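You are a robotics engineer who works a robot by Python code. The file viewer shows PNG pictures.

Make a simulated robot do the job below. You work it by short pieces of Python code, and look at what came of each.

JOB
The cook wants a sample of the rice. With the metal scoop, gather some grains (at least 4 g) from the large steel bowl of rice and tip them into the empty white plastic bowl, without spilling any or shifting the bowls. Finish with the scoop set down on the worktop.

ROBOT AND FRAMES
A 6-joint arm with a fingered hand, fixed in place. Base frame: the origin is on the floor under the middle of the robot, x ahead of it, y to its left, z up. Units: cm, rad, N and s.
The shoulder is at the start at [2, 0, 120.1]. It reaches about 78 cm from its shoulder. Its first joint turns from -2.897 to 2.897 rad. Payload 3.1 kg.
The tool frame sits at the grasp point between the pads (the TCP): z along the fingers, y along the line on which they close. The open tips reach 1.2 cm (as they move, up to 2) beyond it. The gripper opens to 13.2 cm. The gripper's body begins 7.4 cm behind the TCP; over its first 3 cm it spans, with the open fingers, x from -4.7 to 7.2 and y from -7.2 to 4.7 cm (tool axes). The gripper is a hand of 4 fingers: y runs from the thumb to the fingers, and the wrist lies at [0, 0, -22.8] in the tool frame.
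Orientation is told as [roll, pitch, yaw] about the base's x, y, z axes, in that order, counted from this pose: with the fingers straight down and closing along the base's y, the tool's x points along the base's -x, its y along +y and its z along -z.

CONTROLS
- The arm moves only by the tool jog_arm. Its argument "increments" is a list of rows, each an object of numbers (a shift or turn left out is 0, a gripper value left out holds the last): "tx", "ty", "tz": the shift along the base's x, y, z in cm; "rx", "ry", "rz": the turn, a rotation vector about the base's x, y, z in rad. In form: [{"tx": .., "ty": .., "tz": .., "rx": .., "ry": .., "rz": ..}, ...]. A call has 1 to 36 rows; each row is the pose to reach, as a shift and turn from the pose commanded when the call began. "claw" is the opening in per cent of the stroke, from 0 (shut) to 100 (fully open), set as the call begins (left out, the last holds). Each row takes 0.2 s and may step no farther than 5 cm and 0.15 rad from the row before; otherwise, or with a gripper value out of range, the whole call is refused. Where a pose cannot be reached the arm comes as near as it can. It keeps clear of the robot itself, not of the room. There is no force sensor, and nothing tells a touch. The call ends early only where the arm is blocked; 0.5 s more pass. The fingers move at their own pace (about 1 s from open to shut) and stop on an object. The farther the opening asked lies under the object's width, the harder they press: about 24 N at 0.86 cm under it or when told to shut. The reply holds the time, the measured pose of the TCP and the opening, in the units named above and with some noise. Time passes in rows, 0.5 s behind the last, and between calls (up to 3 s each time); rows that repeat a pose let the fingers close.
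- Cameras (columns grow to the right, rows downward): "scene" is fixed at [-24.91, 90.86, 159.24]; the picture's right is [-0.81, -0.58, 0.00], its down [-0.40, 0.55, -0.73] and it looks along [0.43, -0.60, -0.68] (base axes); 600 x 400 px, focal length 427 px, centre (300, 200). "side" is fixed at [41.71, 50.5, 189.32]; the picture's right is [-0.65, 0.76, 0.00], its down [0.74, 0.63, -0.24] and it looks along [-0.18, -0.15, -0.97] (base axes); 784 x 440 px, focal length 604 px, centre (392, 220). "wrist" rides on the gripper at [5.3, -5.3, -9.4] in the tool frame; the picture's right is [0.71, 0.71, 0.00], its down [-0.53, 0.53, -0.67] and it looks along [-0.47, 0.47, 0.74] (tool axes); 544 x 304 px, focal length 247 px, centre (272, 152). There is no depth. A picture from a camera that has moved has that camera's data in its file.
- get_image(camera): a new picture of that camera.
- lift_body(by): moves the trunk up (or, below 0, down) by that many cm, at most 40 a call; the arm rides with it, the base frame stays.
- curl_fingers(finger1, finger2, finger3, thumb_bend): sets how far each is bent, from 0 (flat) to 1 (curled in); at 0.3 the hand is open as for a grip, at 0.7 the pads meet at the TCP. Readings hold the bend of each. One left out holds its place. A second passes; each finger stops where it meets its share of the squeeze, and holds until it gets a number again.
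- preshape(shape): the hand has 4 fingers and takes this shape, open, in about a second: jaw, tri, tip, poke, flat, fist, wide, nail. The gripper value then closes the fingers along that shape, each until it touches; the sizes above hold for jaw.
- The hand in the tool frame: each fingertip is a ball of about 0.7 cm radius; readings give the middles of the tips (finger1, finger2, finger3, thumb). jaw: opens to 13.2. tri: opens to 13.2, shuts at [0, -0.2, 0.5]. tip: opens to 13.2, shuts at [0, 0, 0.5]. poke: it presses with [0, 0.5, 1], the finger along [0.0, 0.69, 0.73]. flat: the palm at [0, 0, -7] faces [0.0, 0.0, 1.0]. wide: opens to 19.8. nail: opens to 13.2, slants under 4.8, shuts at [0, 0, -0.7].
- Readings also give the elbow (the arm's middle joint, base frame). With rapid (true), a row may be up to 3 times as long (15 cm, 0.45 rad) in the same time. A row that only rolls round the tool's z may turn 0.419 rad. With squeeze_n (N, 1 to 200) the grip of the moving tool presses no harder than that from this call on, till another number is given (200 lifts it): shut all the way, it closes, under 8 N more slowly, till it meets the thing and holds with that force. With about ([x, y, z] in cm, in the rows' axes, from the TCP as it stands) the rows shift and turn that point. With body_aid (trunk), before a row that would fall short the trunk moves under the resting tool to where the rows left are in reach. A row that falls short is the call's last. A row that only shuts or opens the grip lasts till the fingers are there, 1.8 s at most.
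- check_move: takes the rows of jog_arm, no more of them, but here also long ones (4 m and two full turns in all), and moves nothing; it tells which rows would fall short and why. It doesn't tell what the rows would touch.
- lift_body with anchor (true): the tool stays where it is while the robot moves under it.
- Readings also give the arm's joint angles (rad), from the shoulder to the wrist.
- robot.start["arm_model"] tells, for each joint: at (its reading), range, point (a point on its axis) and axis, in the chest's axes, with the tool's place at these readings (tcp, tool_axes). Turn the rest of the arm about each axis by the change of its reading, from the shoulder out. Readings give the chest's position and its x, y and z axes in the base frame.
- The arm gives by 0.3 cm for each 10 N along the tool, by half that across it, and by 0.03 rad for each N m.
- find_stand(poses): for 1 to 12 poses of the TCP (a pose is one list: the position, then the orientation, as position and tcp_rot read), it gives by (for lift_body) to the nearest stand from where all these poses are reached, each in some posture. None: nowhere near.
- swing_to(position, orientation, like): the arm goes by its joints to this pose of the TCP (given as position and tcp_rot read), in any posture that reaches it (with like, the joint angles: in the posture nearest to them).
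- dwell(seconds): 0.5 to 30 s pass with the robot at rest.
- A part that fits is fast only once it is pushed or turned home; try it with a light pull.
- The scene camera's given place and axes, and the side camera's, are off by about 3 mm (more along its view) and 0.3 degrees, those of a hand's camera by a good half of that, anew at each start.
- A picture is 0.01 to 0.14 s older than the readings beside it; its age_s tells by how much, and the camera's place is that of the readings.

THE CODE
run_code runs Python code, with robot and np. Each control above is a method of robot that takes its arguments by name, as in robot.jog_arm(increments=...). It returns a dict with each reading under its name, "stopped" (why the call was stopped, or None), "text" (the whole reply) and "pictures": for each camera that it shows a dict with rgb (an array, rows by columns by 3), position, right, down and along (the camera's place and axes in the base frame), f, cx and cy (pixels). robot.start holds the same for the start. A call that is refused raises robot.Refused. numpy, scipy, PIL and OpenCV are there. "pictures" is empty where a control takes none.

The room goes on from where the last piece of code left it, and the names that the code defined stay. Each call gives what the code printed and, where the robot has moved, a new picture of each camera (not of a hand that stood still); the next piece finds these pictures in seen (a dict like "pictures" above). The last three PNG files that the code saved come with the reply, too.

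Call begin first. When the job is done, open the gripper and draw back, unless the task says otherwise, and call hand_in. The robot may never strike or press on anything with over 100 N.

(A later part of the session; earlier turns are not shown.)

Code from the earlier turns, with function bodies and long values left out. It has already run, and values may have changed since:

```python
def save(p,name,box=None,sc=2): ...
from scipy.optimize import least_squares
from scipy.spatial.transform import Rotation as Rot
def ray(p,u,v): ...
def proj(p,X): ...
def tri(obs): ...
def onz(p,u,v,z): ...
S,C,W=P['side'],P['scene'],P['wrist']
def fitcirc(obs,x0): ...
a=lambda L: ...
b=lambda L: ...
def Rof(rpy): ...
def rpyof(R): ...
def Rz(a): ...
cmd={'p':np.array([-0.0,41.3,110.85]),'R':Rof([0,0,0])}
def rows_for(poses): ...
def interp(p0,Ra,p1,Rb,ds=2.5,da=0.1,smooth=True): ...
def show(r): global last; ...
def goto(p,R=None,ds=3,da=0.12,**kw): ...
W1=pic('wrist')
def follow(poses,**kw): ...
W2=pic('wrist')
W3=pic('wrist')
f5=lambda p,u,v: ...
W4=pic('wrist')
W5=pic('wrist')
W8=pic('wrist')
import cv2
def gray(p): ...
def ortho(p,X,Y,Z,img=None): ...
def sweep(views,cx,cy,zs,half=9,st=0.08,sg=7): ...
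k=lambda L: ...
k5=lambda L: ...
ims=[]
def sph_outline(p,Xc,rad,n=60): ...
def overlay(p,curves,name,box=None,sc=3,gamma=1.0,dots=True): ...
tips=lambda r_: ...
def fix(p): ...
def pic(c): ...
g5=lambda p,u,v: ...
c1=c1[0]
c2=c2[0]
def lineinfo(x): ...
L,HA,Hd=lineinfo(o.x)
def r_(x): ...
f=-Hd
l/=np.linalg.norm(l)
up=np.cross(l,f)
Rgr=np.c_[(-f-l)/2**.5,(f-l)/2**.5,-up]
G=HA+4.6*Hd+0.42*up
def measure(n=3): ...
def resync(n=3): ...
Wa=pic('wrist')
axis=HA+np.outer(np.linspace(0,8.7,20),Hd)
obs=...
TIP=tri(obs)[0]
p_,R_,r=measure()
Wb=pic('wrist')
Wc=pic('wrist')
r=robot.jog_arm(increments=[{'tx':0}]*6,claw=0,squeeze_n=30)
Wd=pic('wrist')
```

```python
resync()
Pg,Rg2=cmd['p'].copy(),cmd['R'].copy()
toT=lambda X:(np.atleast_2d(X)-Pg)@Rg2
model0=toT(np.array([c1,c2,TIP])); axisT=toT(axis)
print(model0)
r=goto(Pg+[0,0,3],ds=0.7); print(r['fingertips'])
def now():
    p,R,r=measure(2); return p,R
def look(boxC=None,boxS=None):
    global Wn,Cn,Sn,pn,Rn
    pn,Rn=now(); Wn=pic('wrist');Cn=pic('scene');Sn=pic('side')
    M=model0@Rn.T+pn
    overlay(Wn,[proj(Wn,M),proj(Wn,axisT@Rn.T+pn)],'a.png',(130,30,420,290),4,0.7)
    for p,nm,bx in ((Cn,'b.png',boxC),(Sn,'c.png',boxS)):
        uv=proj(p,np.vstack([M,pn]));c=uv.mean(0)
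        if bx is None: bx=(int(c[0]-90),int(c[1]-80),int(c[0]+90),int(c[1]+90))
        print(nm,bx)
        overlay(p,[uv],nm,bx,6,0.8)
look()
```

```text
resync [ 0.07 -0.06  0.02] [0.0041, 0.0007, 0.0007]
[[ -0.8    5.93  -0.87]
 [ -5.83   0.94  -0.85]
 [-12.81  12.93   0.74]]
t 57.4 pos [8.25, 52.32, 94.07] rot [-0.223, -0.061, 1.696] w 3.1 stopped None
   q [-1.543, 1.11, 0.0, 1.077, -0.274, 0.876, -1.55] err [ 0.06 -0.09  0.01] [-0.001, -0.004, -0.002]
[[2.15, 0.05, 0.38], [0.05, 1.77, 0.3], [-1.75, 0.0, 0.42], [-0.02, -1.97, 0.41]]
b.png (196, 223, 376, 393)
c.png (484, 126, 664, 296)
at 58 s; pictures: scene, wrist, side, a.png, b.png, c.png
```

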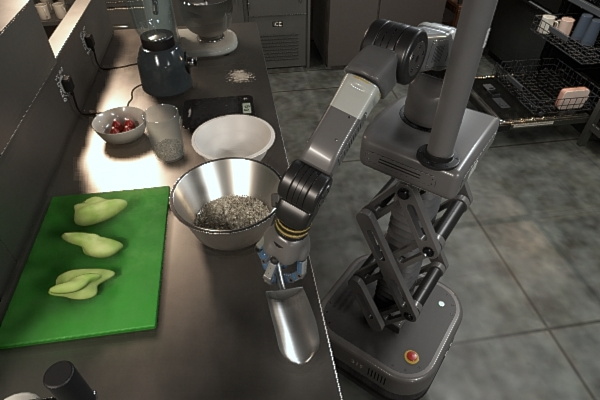

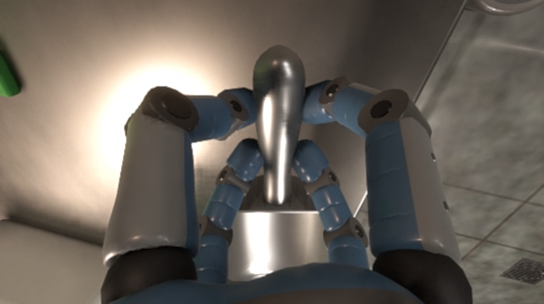

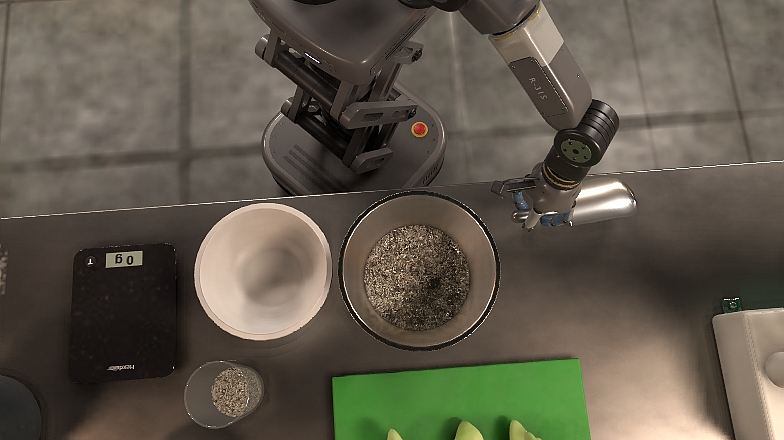

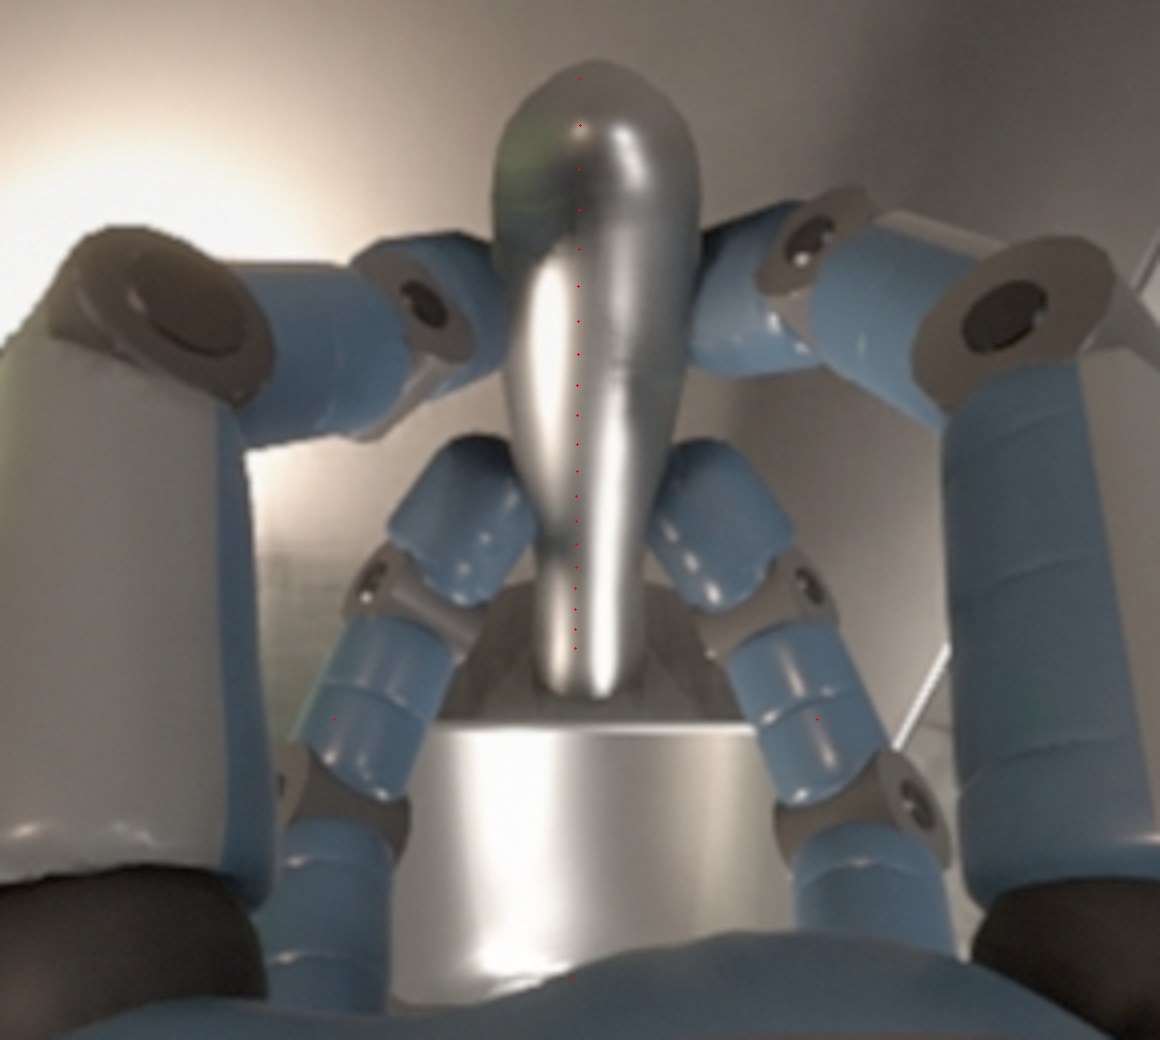

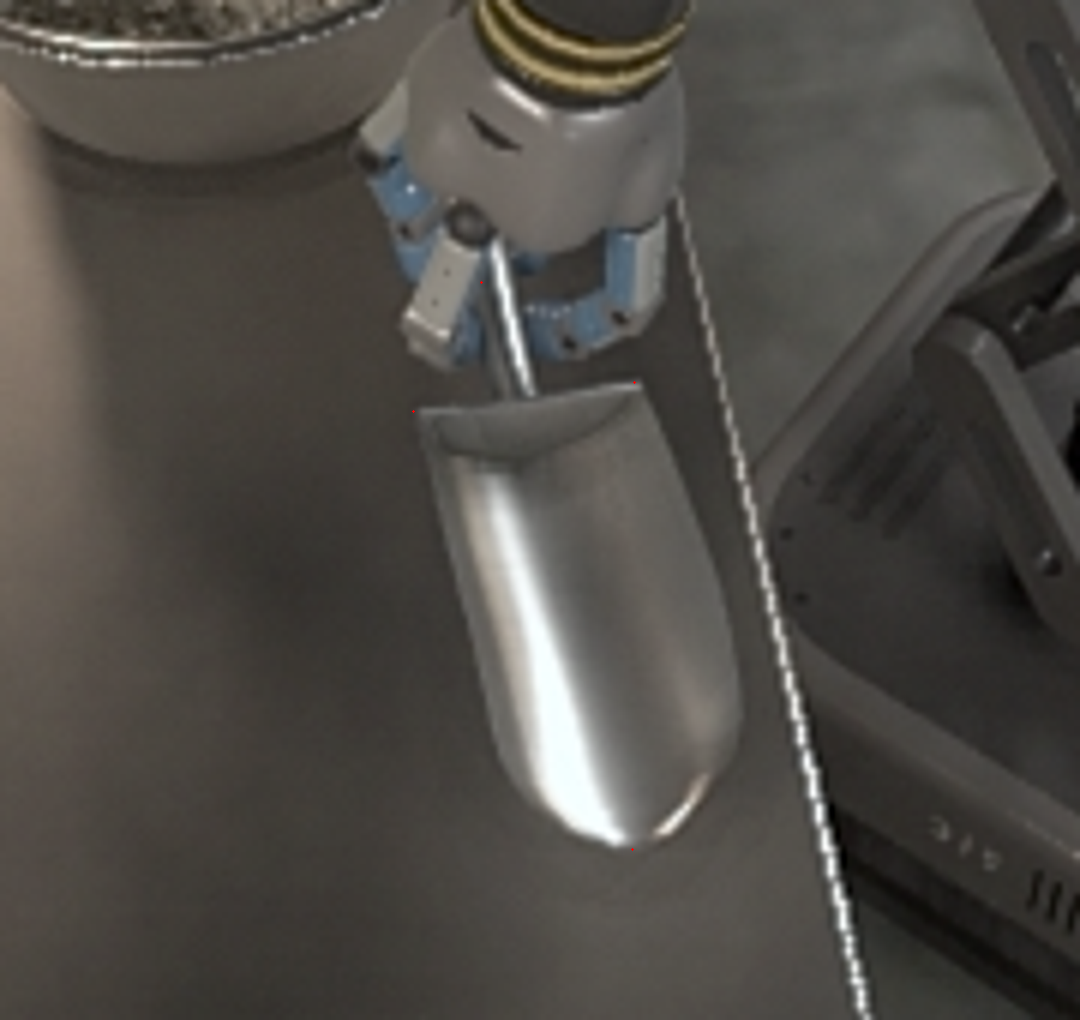

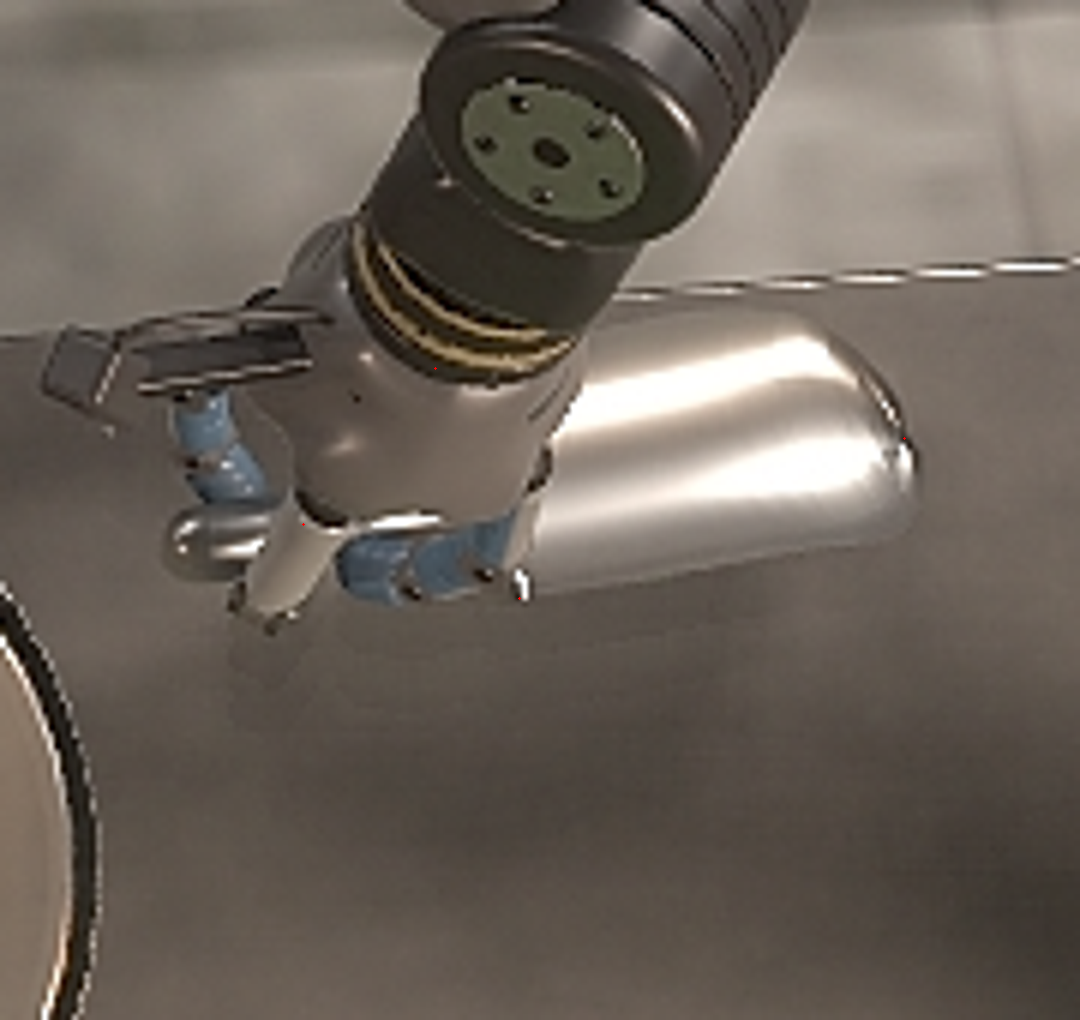

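```python
so=fitcirc([(W8,k([(640,180),(972,410),(670,617),(440,230),(870,235)])),(W5,k([(1018,290),(660,569),(945,450)])),(W4,k([(670,455),(1015,130),(920,355)])),(W2,k5([(160,428),(600,288),(750,182),(315,403)]))],[27,44,98,12]);print('outer',so)
si=fitcirc([(W8,k([(640,207),(945,410),(670,608),(860,258)])),(W5,k([(988,290),(660,559),(640,15)])),(W4,k([(670,446),(990,130)])),(W2,k5([(140,372),(555,240),(695,140),(285,355)]))],[27,44,98,12]);print('inner',si)
pts=np.array([onz(p,u,v,89.85)[:2] for p,L in [(W8,k([(482,310),(835,310),(670,452)])),(W5,k([(460,215),(850,215),(655,47),(660,393)])),(W4,k([(468,95),(853,100),(660,294)]))] for u,v in L])
o=least_squares(lambda x:np.hypot(*(pts-x[:2]).T)-x[2],[28,44,8.5]);print('rice',o.x,o.fun)
BC=np.array([28.05,44.1]); WC=np.array([43.5,25.5])
F_=np.array([-1,1,0])/2**.5;U_=np.array([0,0,-1.]);L_=np.array([-1,-1,0])/2**.5
tipT=18.2*F_-0.7*U_
al=np.radians(6.4)
Fk=np.cos(al)*F_+np.sin(al)*U_; Uk=-np.sin(al)*F_+np.cos(al)*U_
def Rs(h,th,roll=0):
    h=np.radians(h);t=np.radians(th)
    fw=np.array([np.cos(h)*np.cos(t),np.sin(h)*np.cos(t),-np.sin(t)]); rt=np.array([np.sin(h),-np.cos(h),0]); u=np.cross(rt,fw)
    R=np.c_[fw,rt,u]@np.c_[Fk,L_,Uk].T
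    return Rot.from_rotvec(fw*np.radians(roll)).as_matrix()@R
def pose(tip,h,th,roll=0):
    R=Rs(h,th,roll);return np.array(tip,float)-R@tipT,R
# body model in the tool frame
body=[]
for x in np.linspace(3.5,13.3,12):
    for ph in np.linspace(-np.pi/2,np.pi/2,13):
        body.append(tipT-x*Fk+(3.1-3.6*np.cos(ph))*Uk+3.6*np.sin(ph)*L_)
for F in np.linspace(-4.6,4.6,20):
    for ph in np.linspace(0,2*np.pi,8,endpoint=False): body.append(F*F_+(-0.45+1.1*np.cos(ph))*U_+1.1*np.sin(ph)*L_)
for d in ([1,0,0],[0,1,0],[-1,0,0],[0,-1,0]):
    for rr,z in ((2,1.3),(3.3,0.8),(4.5,-0.3),(6.2,-2),(6,-4),(5,-7.4)): body.append(np.array(d)*rr+[0,0,z])
body+= [np.array([7.2,-7.2,-7.4]),np.array([7.2,-7.2,-11])]
body=np.array(body)
def segd(P,a_,b_):
    a_=np.array(a_);b_=np.array(b_);t=np.clip((P-a_)@(b_-a_)/((b_-a_)@(b_-a_)),0,1);return np.linalg.norm(P-a_-np.outer(t,b_-a_),axis=1)
def clear(p,R,pts=None):
    X=(body if pts is None else pts)@R.T+p
    P=np.c_[np.hypot(*(X[:,:2]-BC).T),X[:,2]]
    d1=np.minimum(segd(P,(7.85,88.1),(11.65,98.05)),segd(P,(11.65,98.05),(12.5,98.05)))
    P=np.c_[np.hypot(*(X[:,:2]-WC).T),X[:,2]]
    d2=np.minimum(segd(P,(6,88.2),(10,95.6)),segd(P,(10,95.6),(10.9,95.6)))
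    return round(d1.min(),2),round(d2.min(),2)
H=145
hv=np.array([np.cos(np.radians(H)),np.sin(np.radians(H))])
def sp(s,z,th): return pose([*(BC+hv*s),z],H,th)
key=[(0,103,0),(-1,100,25),(-1.5,95,45),(-1.5,91,48),(-1,89.7,48),(0,88.8,46),(2,88.7,40),(4,88.7,33),(6,88.7,28),(6.7,88.9,26),(7.3,90,21),(7.8,91.2,16.5),(8.3,93,10),(8.6,95.5,2),(8.5,99,-8),(8,104,-10)]
for s_,z,th in key:
    p,R=sp(s_,z,th);w=p+R@[0,0,-22.8]
    print(s_,z,th,p,clear(p,R),'tip',clear(p,R,tipT[None])[0],'reach',round(np.linalg.norm(w-[2,0,120.1]),1))
print(robot.check_move(increments=rows_for([(np.array([12,48,105.]),Rs(H,0))]+[sp(*x) for x in key]))['text'])
```

```text
outer (array([28.11, 43.85, 98.15, 12.35]), array([-0.02,  0.05, -0.05, -0.08,  0.22, -0.02,  0.06, -0.22,  0.12, -0.16,  0.25, -0.04, -0.03, -0.01, -0.06]))
inner (array([28.11, 43.98, 97.99, 11.65]), array([-0.11, -0.03, -0.11,  0.27, -0.04,  0.03, -0.05,  0.24, -0.06, -0.09, -0.04,  0.  , -0.03]))
rice [28.29 43.67  8.66] [-0.03  0.15 -0.06  0.03 -0.03 -0.08 -0.08  0.06 -0.06  0.09]
0 103 0 [ 42.8   33.77 105.72] (np.float64(4.45), np.float64(6.97)) tip 12.66 reach 53.0
-1 100 25 [ 41.3   34.83 110.08] (np.float64(5.77), np.float64(8.88)) tip 10.64 reach 51.9
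-1.5 95 45 [ 38.13  37.04 109.66] (np.float64(4.54), np.float64(7.59)) tip 8.39 reach 52.1
-1.5 91 48 [ 37.49  37.49 106.21] (np.float64(2.36), np.float64(5.43)) tip 6.97 reach 52.2
-1 89.7 48 [ 37.08  37.78 104.91] (np.float64(1.83), np.float64(4.95)) tip 7.03 reach 52.4
0 88.8 46 [ 36.69  38.05 103.65] (np.float64(1.91), np.float64(4.68)) tip 7.88 reach 52.4
2 88.7 40 [ 36.28  38.34 102.36] (np.float64(2.51), np.float64(5.14)) tip 5.88 reach 52.2
4 88.7 33 [ 35.93  38.58 100.79] (np.float64(1.86), np.float64(5.12)) tip 3.9 reach 51.8
6 88.7 28 [35.11 39.15 99.56] (np.float64(1.41), np.float64(4.65)) tip 1.94 reach 51.8
6.7 88.9 26 [34.84 39.34 99.24] (np.float64(1.26), np.float64(4.56)) tip 1.36 reach 51.7
7.3 90 21 [35.04 39.2  99.  ] (np.float64(0.74), np.float64(4.03)) tip 1.19 reach 51.4
7.8 91.2 16.5 [35.17 39.11 98.93] (np.float64(0.46), np.float64(3.65)) tip 1.15 reach 51.2
8.3 93 10 [35.39 38.96 98.81] (np.float64(0.03), np.float64(3.03)) tip 1.33 reach 51.1
8.6 95.5 2 [35.67 38.76 98.85] (np.float64(0.02), np.float64(2.41)) tip 1.94 reach 51.1
8.5 99 -8 [36.01 38.53 99.19] (np.float64(0.11), np.float64(1.92)) tip 3.28 reach 51.5
8 104 -10 [ 36.41  38.24 103.56] (np.float64(3.8), np.float64(6.12)) tip 6.98 reach 52.0
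every row is in reach
fingertips at the last pose, as now bent (base frame): [[36.8, 36.2, 103.1], [34.7, 37.9, 103.3], [36.2, 39.9, 103.3], [38.4, 38.6, 103.1]]
at 58 s; pictures: scene, wrist, side
```

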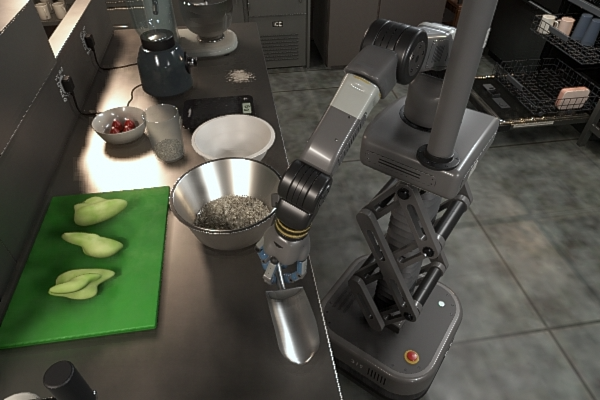

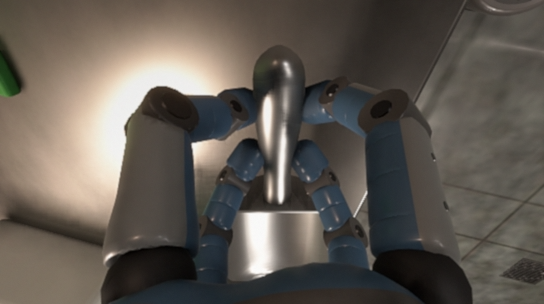

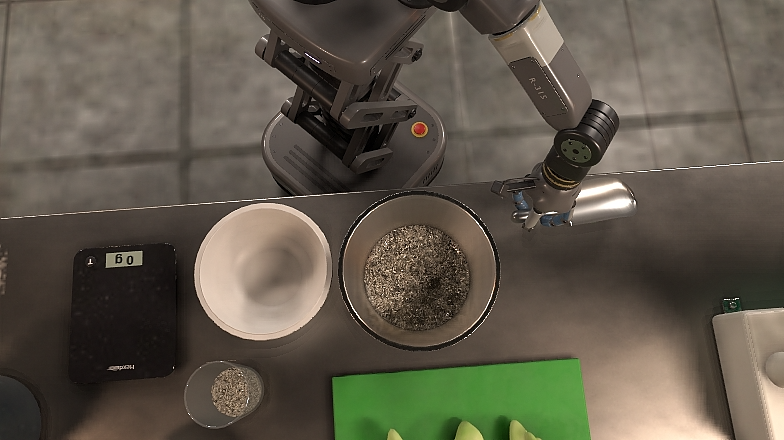

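```python
BC=np.array([28.15,43.88])
r=goto([9,50.5,105.5],Rs(143,0),ds=2.5,da=0.08)
p,R=sp(0,103,0)
r=goto([25,44,106],R,ds=3)
r=goto(p,R,ds=3)
def path(keys,ds=0.8,dth=3.0,fn=None):
    fn=fn or sp
    out=[]
    for a_,b_ in zip(keys[:-1],keys[1:]):
        a_=np.array(a_,float);b_=np.array(b_,float)
        n=int(np.ceil(max(np.hypot(*(b_-a_)[:2])/ds,abs(b_[2]-a_[2])/dth,1)))
        for i in range(1,n+1): out.append(fn(*(a_+(b_-a_)*i/n)))
    return out
r=follow(path([(0,103,0),(-1,100,25),(-1.5,94,47)],1.0,3))
model0[2]=tipT
look((160,110,310,260),(330,180,510,360))
```

```text
t 60.3 pos [8.95, 50.4, 105.6] rot [-0.081, 0.079, 1.707] w 3.12 stopped None
   q [-1.477, 0.998, 0.0, 0.836, -0.098, 1.365, -1.782] err [-0.05 -0.1   0.1 ] [0.0, -0.002, -0.0]
t 62.6 pos [25.15, 44.03, 105.87] rot [-0.083, 0.08, 1.742] w 3.12 stopped None
   q [-1.141, 0.881, 0.0, 1.049, -0.122, 1.23, -2.136] err [ 0.15  0.03 -0.13] [-0.0, -0.004, 0.0]
t 65.3 pos [43.01, 33.71, 105.68] rot [-0.083, 0.08, 1.742] w 3.12 stopped None
   q [-0.735, 1.014, 0.0, 0.803, -0.117, 1.297, -2.553] err [ 0.11  0.16 -0.04] [-0.0, -0.004, 0.0]
t 69.2 pos [37.99, 37.26, 109.12] rot [-0.76, 0.605, 1.498] w 3.15 stopped None
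   q [-1.157, 1.063, 0.0, 0.92, -0.915, 1.475, -1.911] err [0.18 0.14 0.09] [-0.001, 0.001, -0.0]
b.png (160, 110, 310, 260)
c.png (330, 180, 510, 360)
at 70 s; pictures: scene, wrist, side, a.png, b.png, c.png
```

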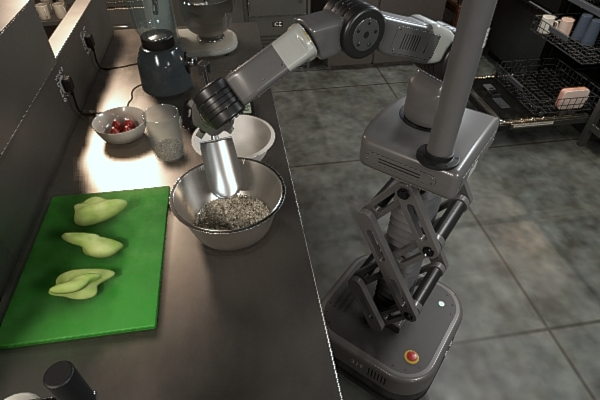

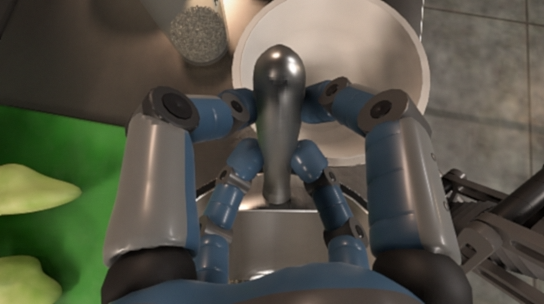

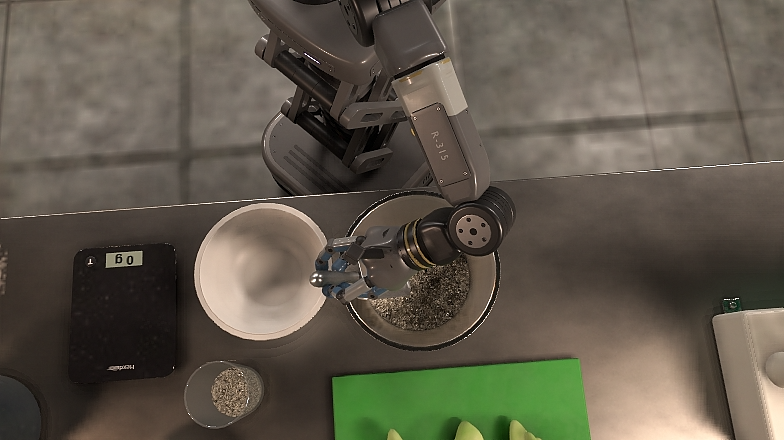

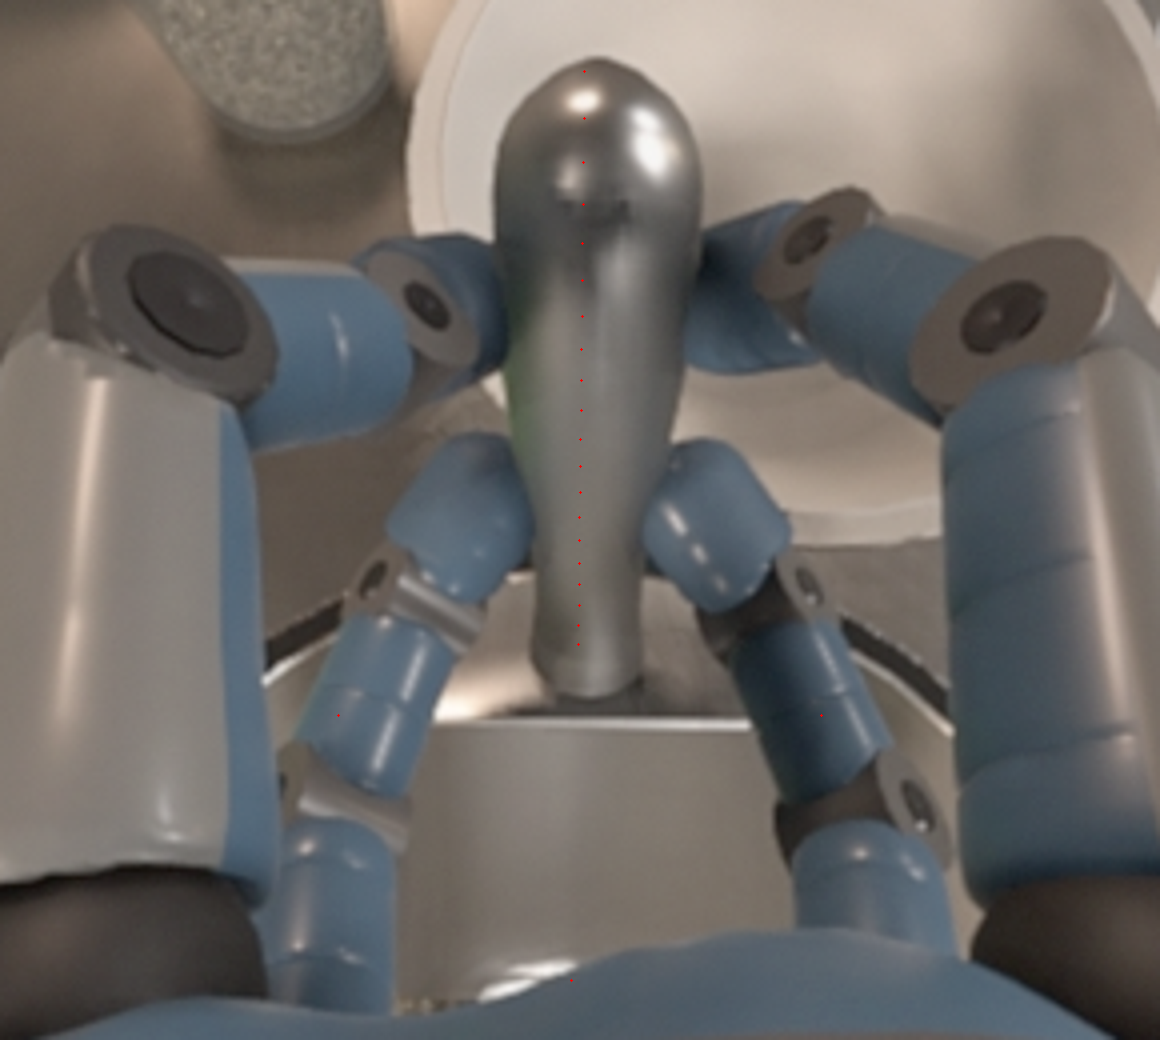

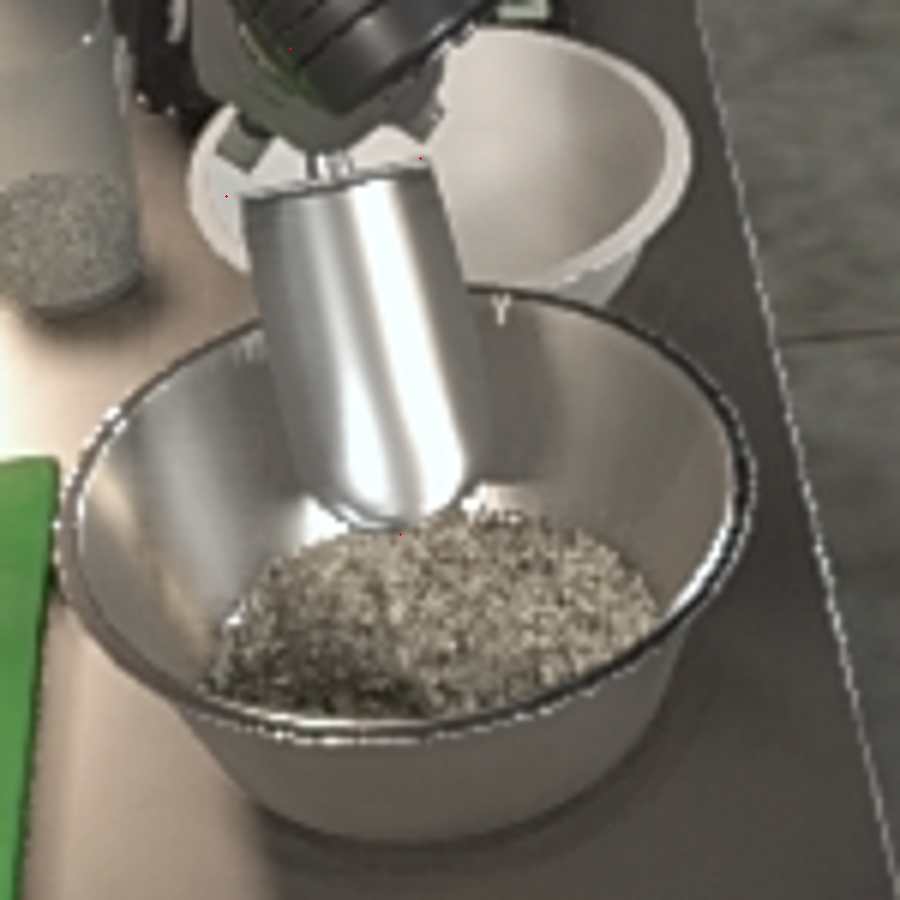

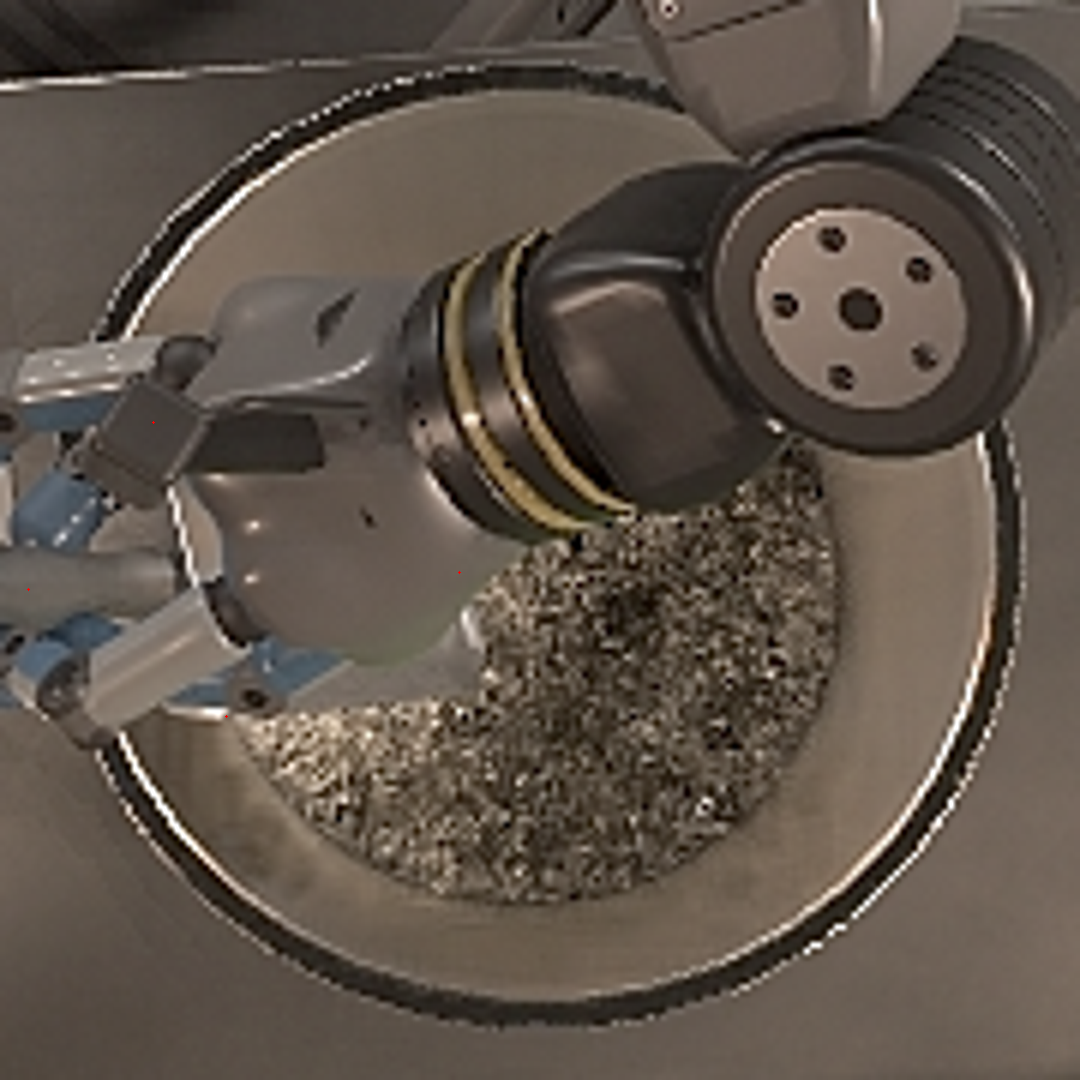

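```python
resync(2)
def shift(p,p0,box):
    g=gray(p);g0=gray(p0);x0,y0,x1,y1=box
    T=g0[y0:y1,x0:x1];m=8
    res=cv2.matchTemplate(g[y0-m:y1+m,x0-m:x1+m],T,cv2.TM_CCOEFF_NORMED)
    j,i=np.unravel_index(res.argmax(),res.shape)
    def sub(a_,b_,c_): return 0.5*(a_-c_)/(a_-2*b_+c_)
    try: return round(float(i-m+sub(*res[j,i-1:i+2])),2),round(float(j-m+sub(*res[j-1:j+2,i])),2),round(float(res.max()),2)
    except Exception: return i-m,j-m,res.max()
def edge_v(p):
    g=gray(p)[200:222,262:292].mean(1);return g
Wref=Wn
def status():
    print('tip',pn+Rn@tipT,'(s,z)',round((pn+Rn@tipT-[*BC,0])[:2]@hv,2))
    print('bowl shift side',shift(Sn,S,(440,320,490,352)),shift(Sn,S,(345,310,385,348)),'scene',shift(Cn,C,(180,220,270,250)),'white',shift(Sn,S,(190,290,250,342)))
    print('handle end',shift(Wn,Wref,(258,38,300,56)),'plate',shift(Wn,Wref,(245,207,305,217)))
r=follow(path([(-1.5,94,47),(-1.5,90.6,48)],0.7,3)+path([(-1.5,90.6,48),(-0.8,89.4,47),(0,88.95,45)],0.25,2))
look((160,110,310,260),(330,180,510,360)); status(); print(r['fingertips'])
```

```text
resync [0.18 0.13 0.09] [-0.0023, 0.0009, 0.0029]
t 74.8 pos [36.92, 37.54, 103.55] rot [-0.731, 0.586, 1.511] w 3.15 stopped None
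   q [-1.168, 1.15, 0.0, 0.937, -0.892, 1.403, -1.819] err [-0.08 -0.14 -0.06] [-0.001, -0.005, -0.003]
b.png (160, 110, 310, 260)
c.png (330, 180, 510, 360)
tip [28.16 43.76 88.84] (s,z) -0.08
bowl shift side (0.01, 0.0, 0.99) (-0.0, -0.0, 0.94) scene (0.02, 0.02, 0.95) white (0.0, -0.01, 1.0)
handle end (0.05, -0.26, 0.75) plate (-3.19, 0.17, 0.96)
[[2.15, 0.05, 0.38], [0.02, 1.74, 0.29], [-1.75, 0.0, 0.42], [0.08, -1.87, 0.29]]
at 76 s; pictures: scene, wrist, side, a.png, b.png, c.png
```

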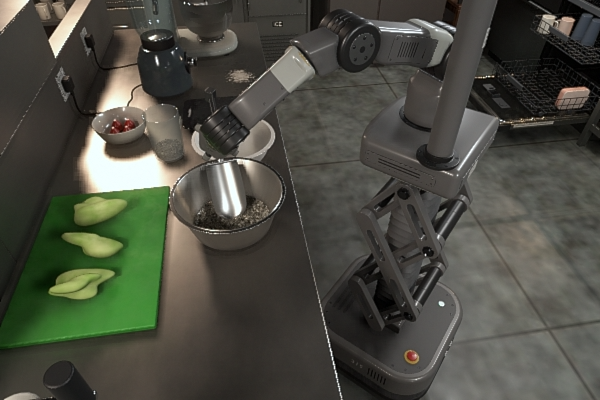

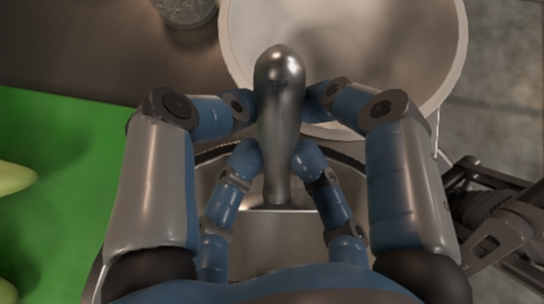

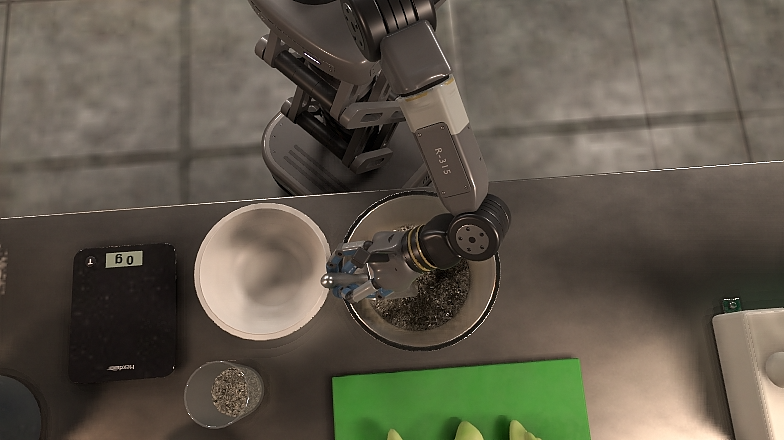

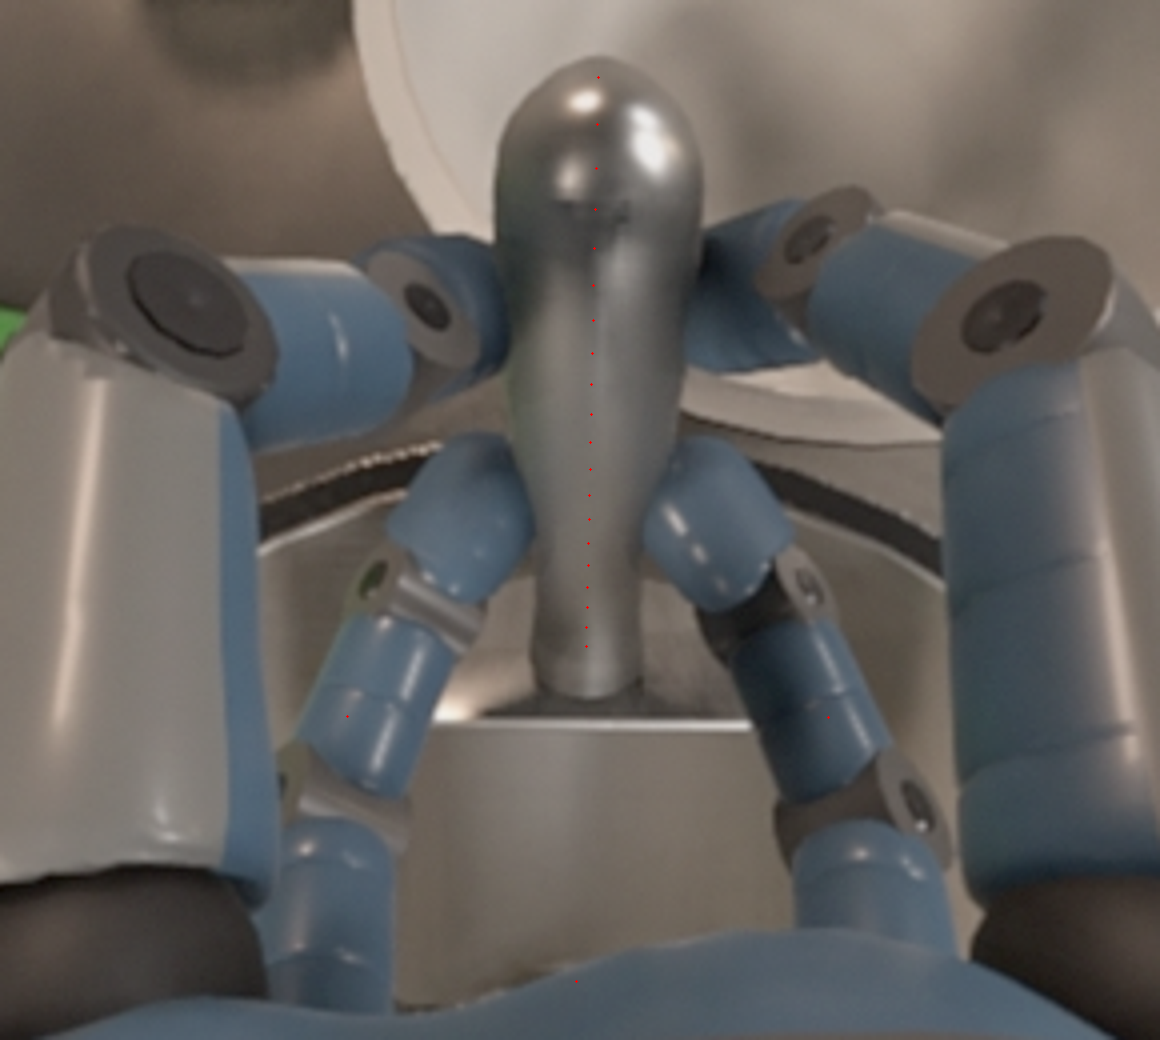

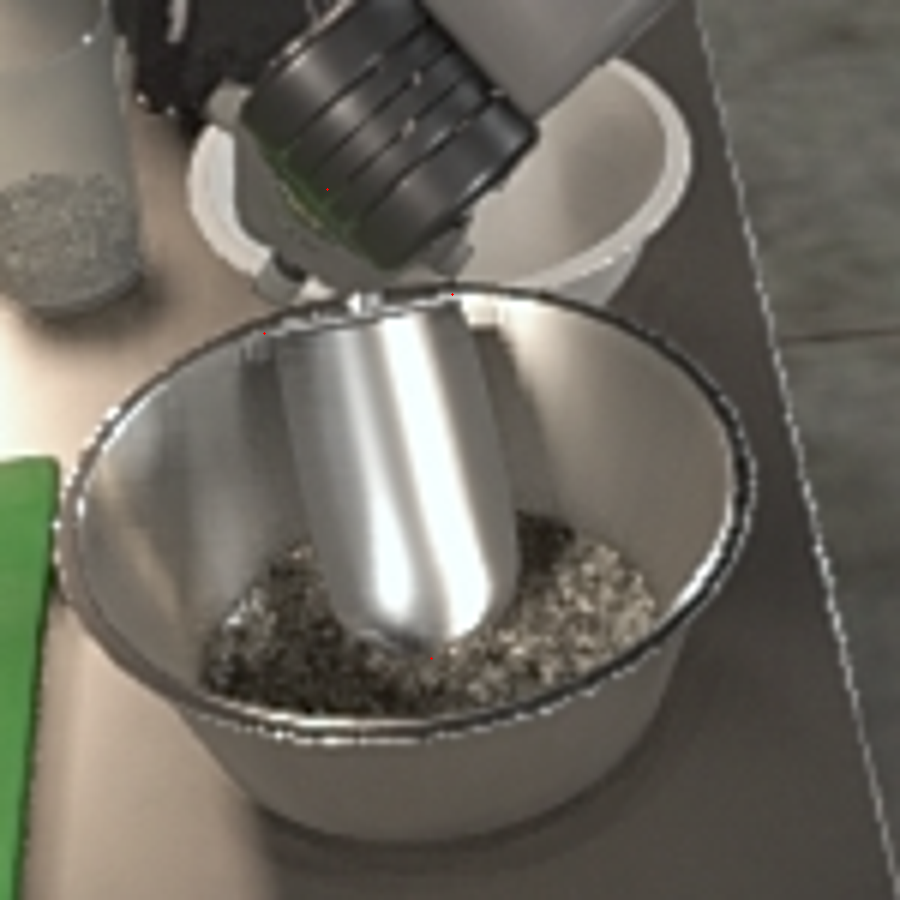

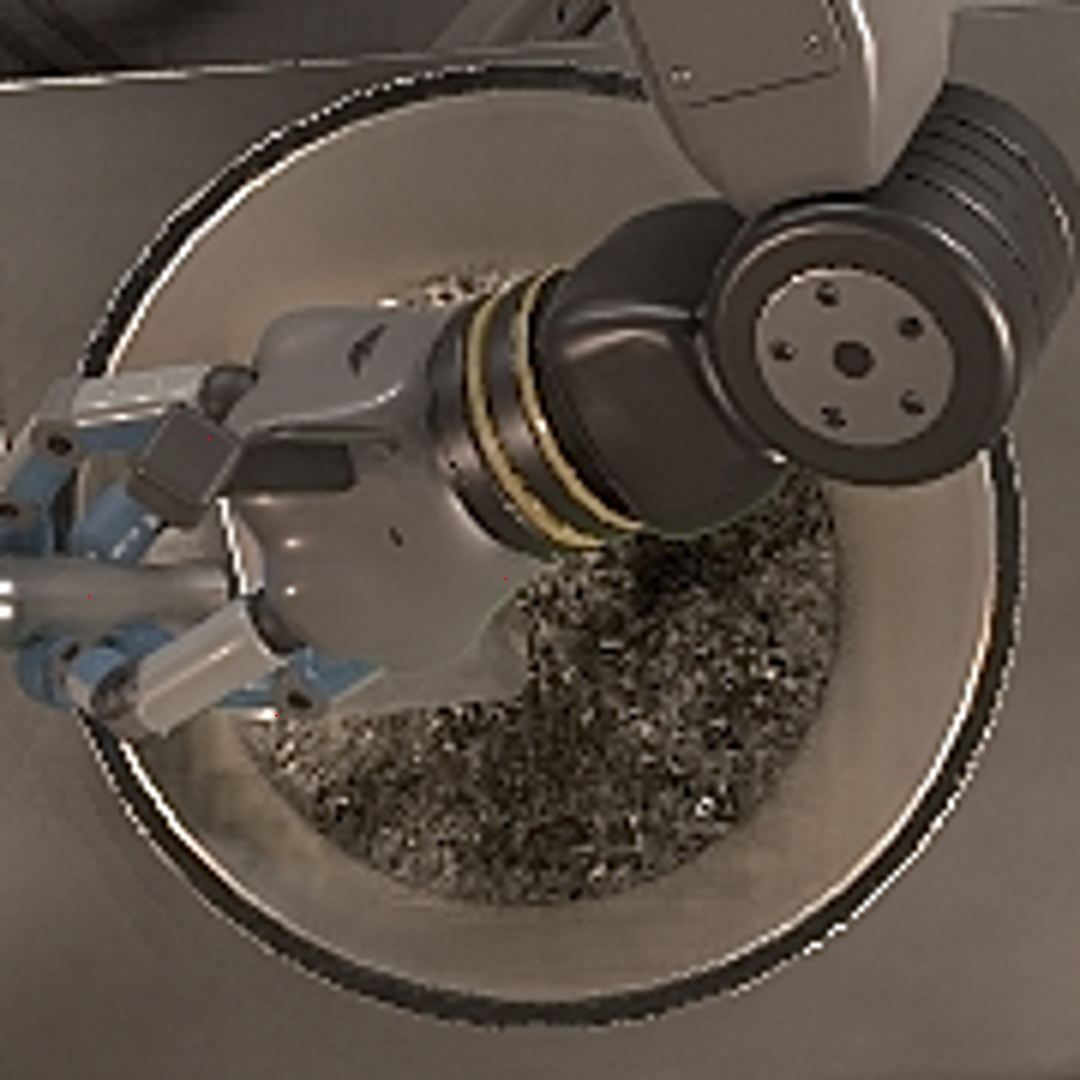

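```python
r=follow(path([(0,88.95,45),(0.8,88.75,42),(2,88.75,38),(3.5,88.75,33)],0.3,1.5))
look((160,110,310,260),(330,180,510,360)); status(); print(r['fingertips'])
```

```text
t 81.7 pos [36.26, 38.06, 100.81] rot [-0.526, 0.467, 1.614] w 3.16 stopped None
   q [-1.117, 1.119, 0.0, 0.972, -0.716, 1.271, -1.897] err [-0.18 -0.02 -0.03] [-0.002, 0.0, -0.004]
b.png (160, 110, 310, 260)
c.png (330, 180, 510, 360)
tip [25.13 45.89 88.72] (s,z) 3.63
bowl shift side (0.01, 0.01, 0.97) (0.02, -0.03, 0.94) scene (-0.04, 0.06, 0.87) white (-0.01, -0.0, 1.0)
handle end (0.45, 1.18, 0.72) plate (-4.24, -0.2, 0.63)
[[2.15, 0.05, 0.38], [0.02, 1.74, 0.29], [-1.75, 0.0, 0.42], [0.08, -1.87, 0.29]]
at 83 s; pictures: scene, wrist, side, a.png, b.png, c.png
```

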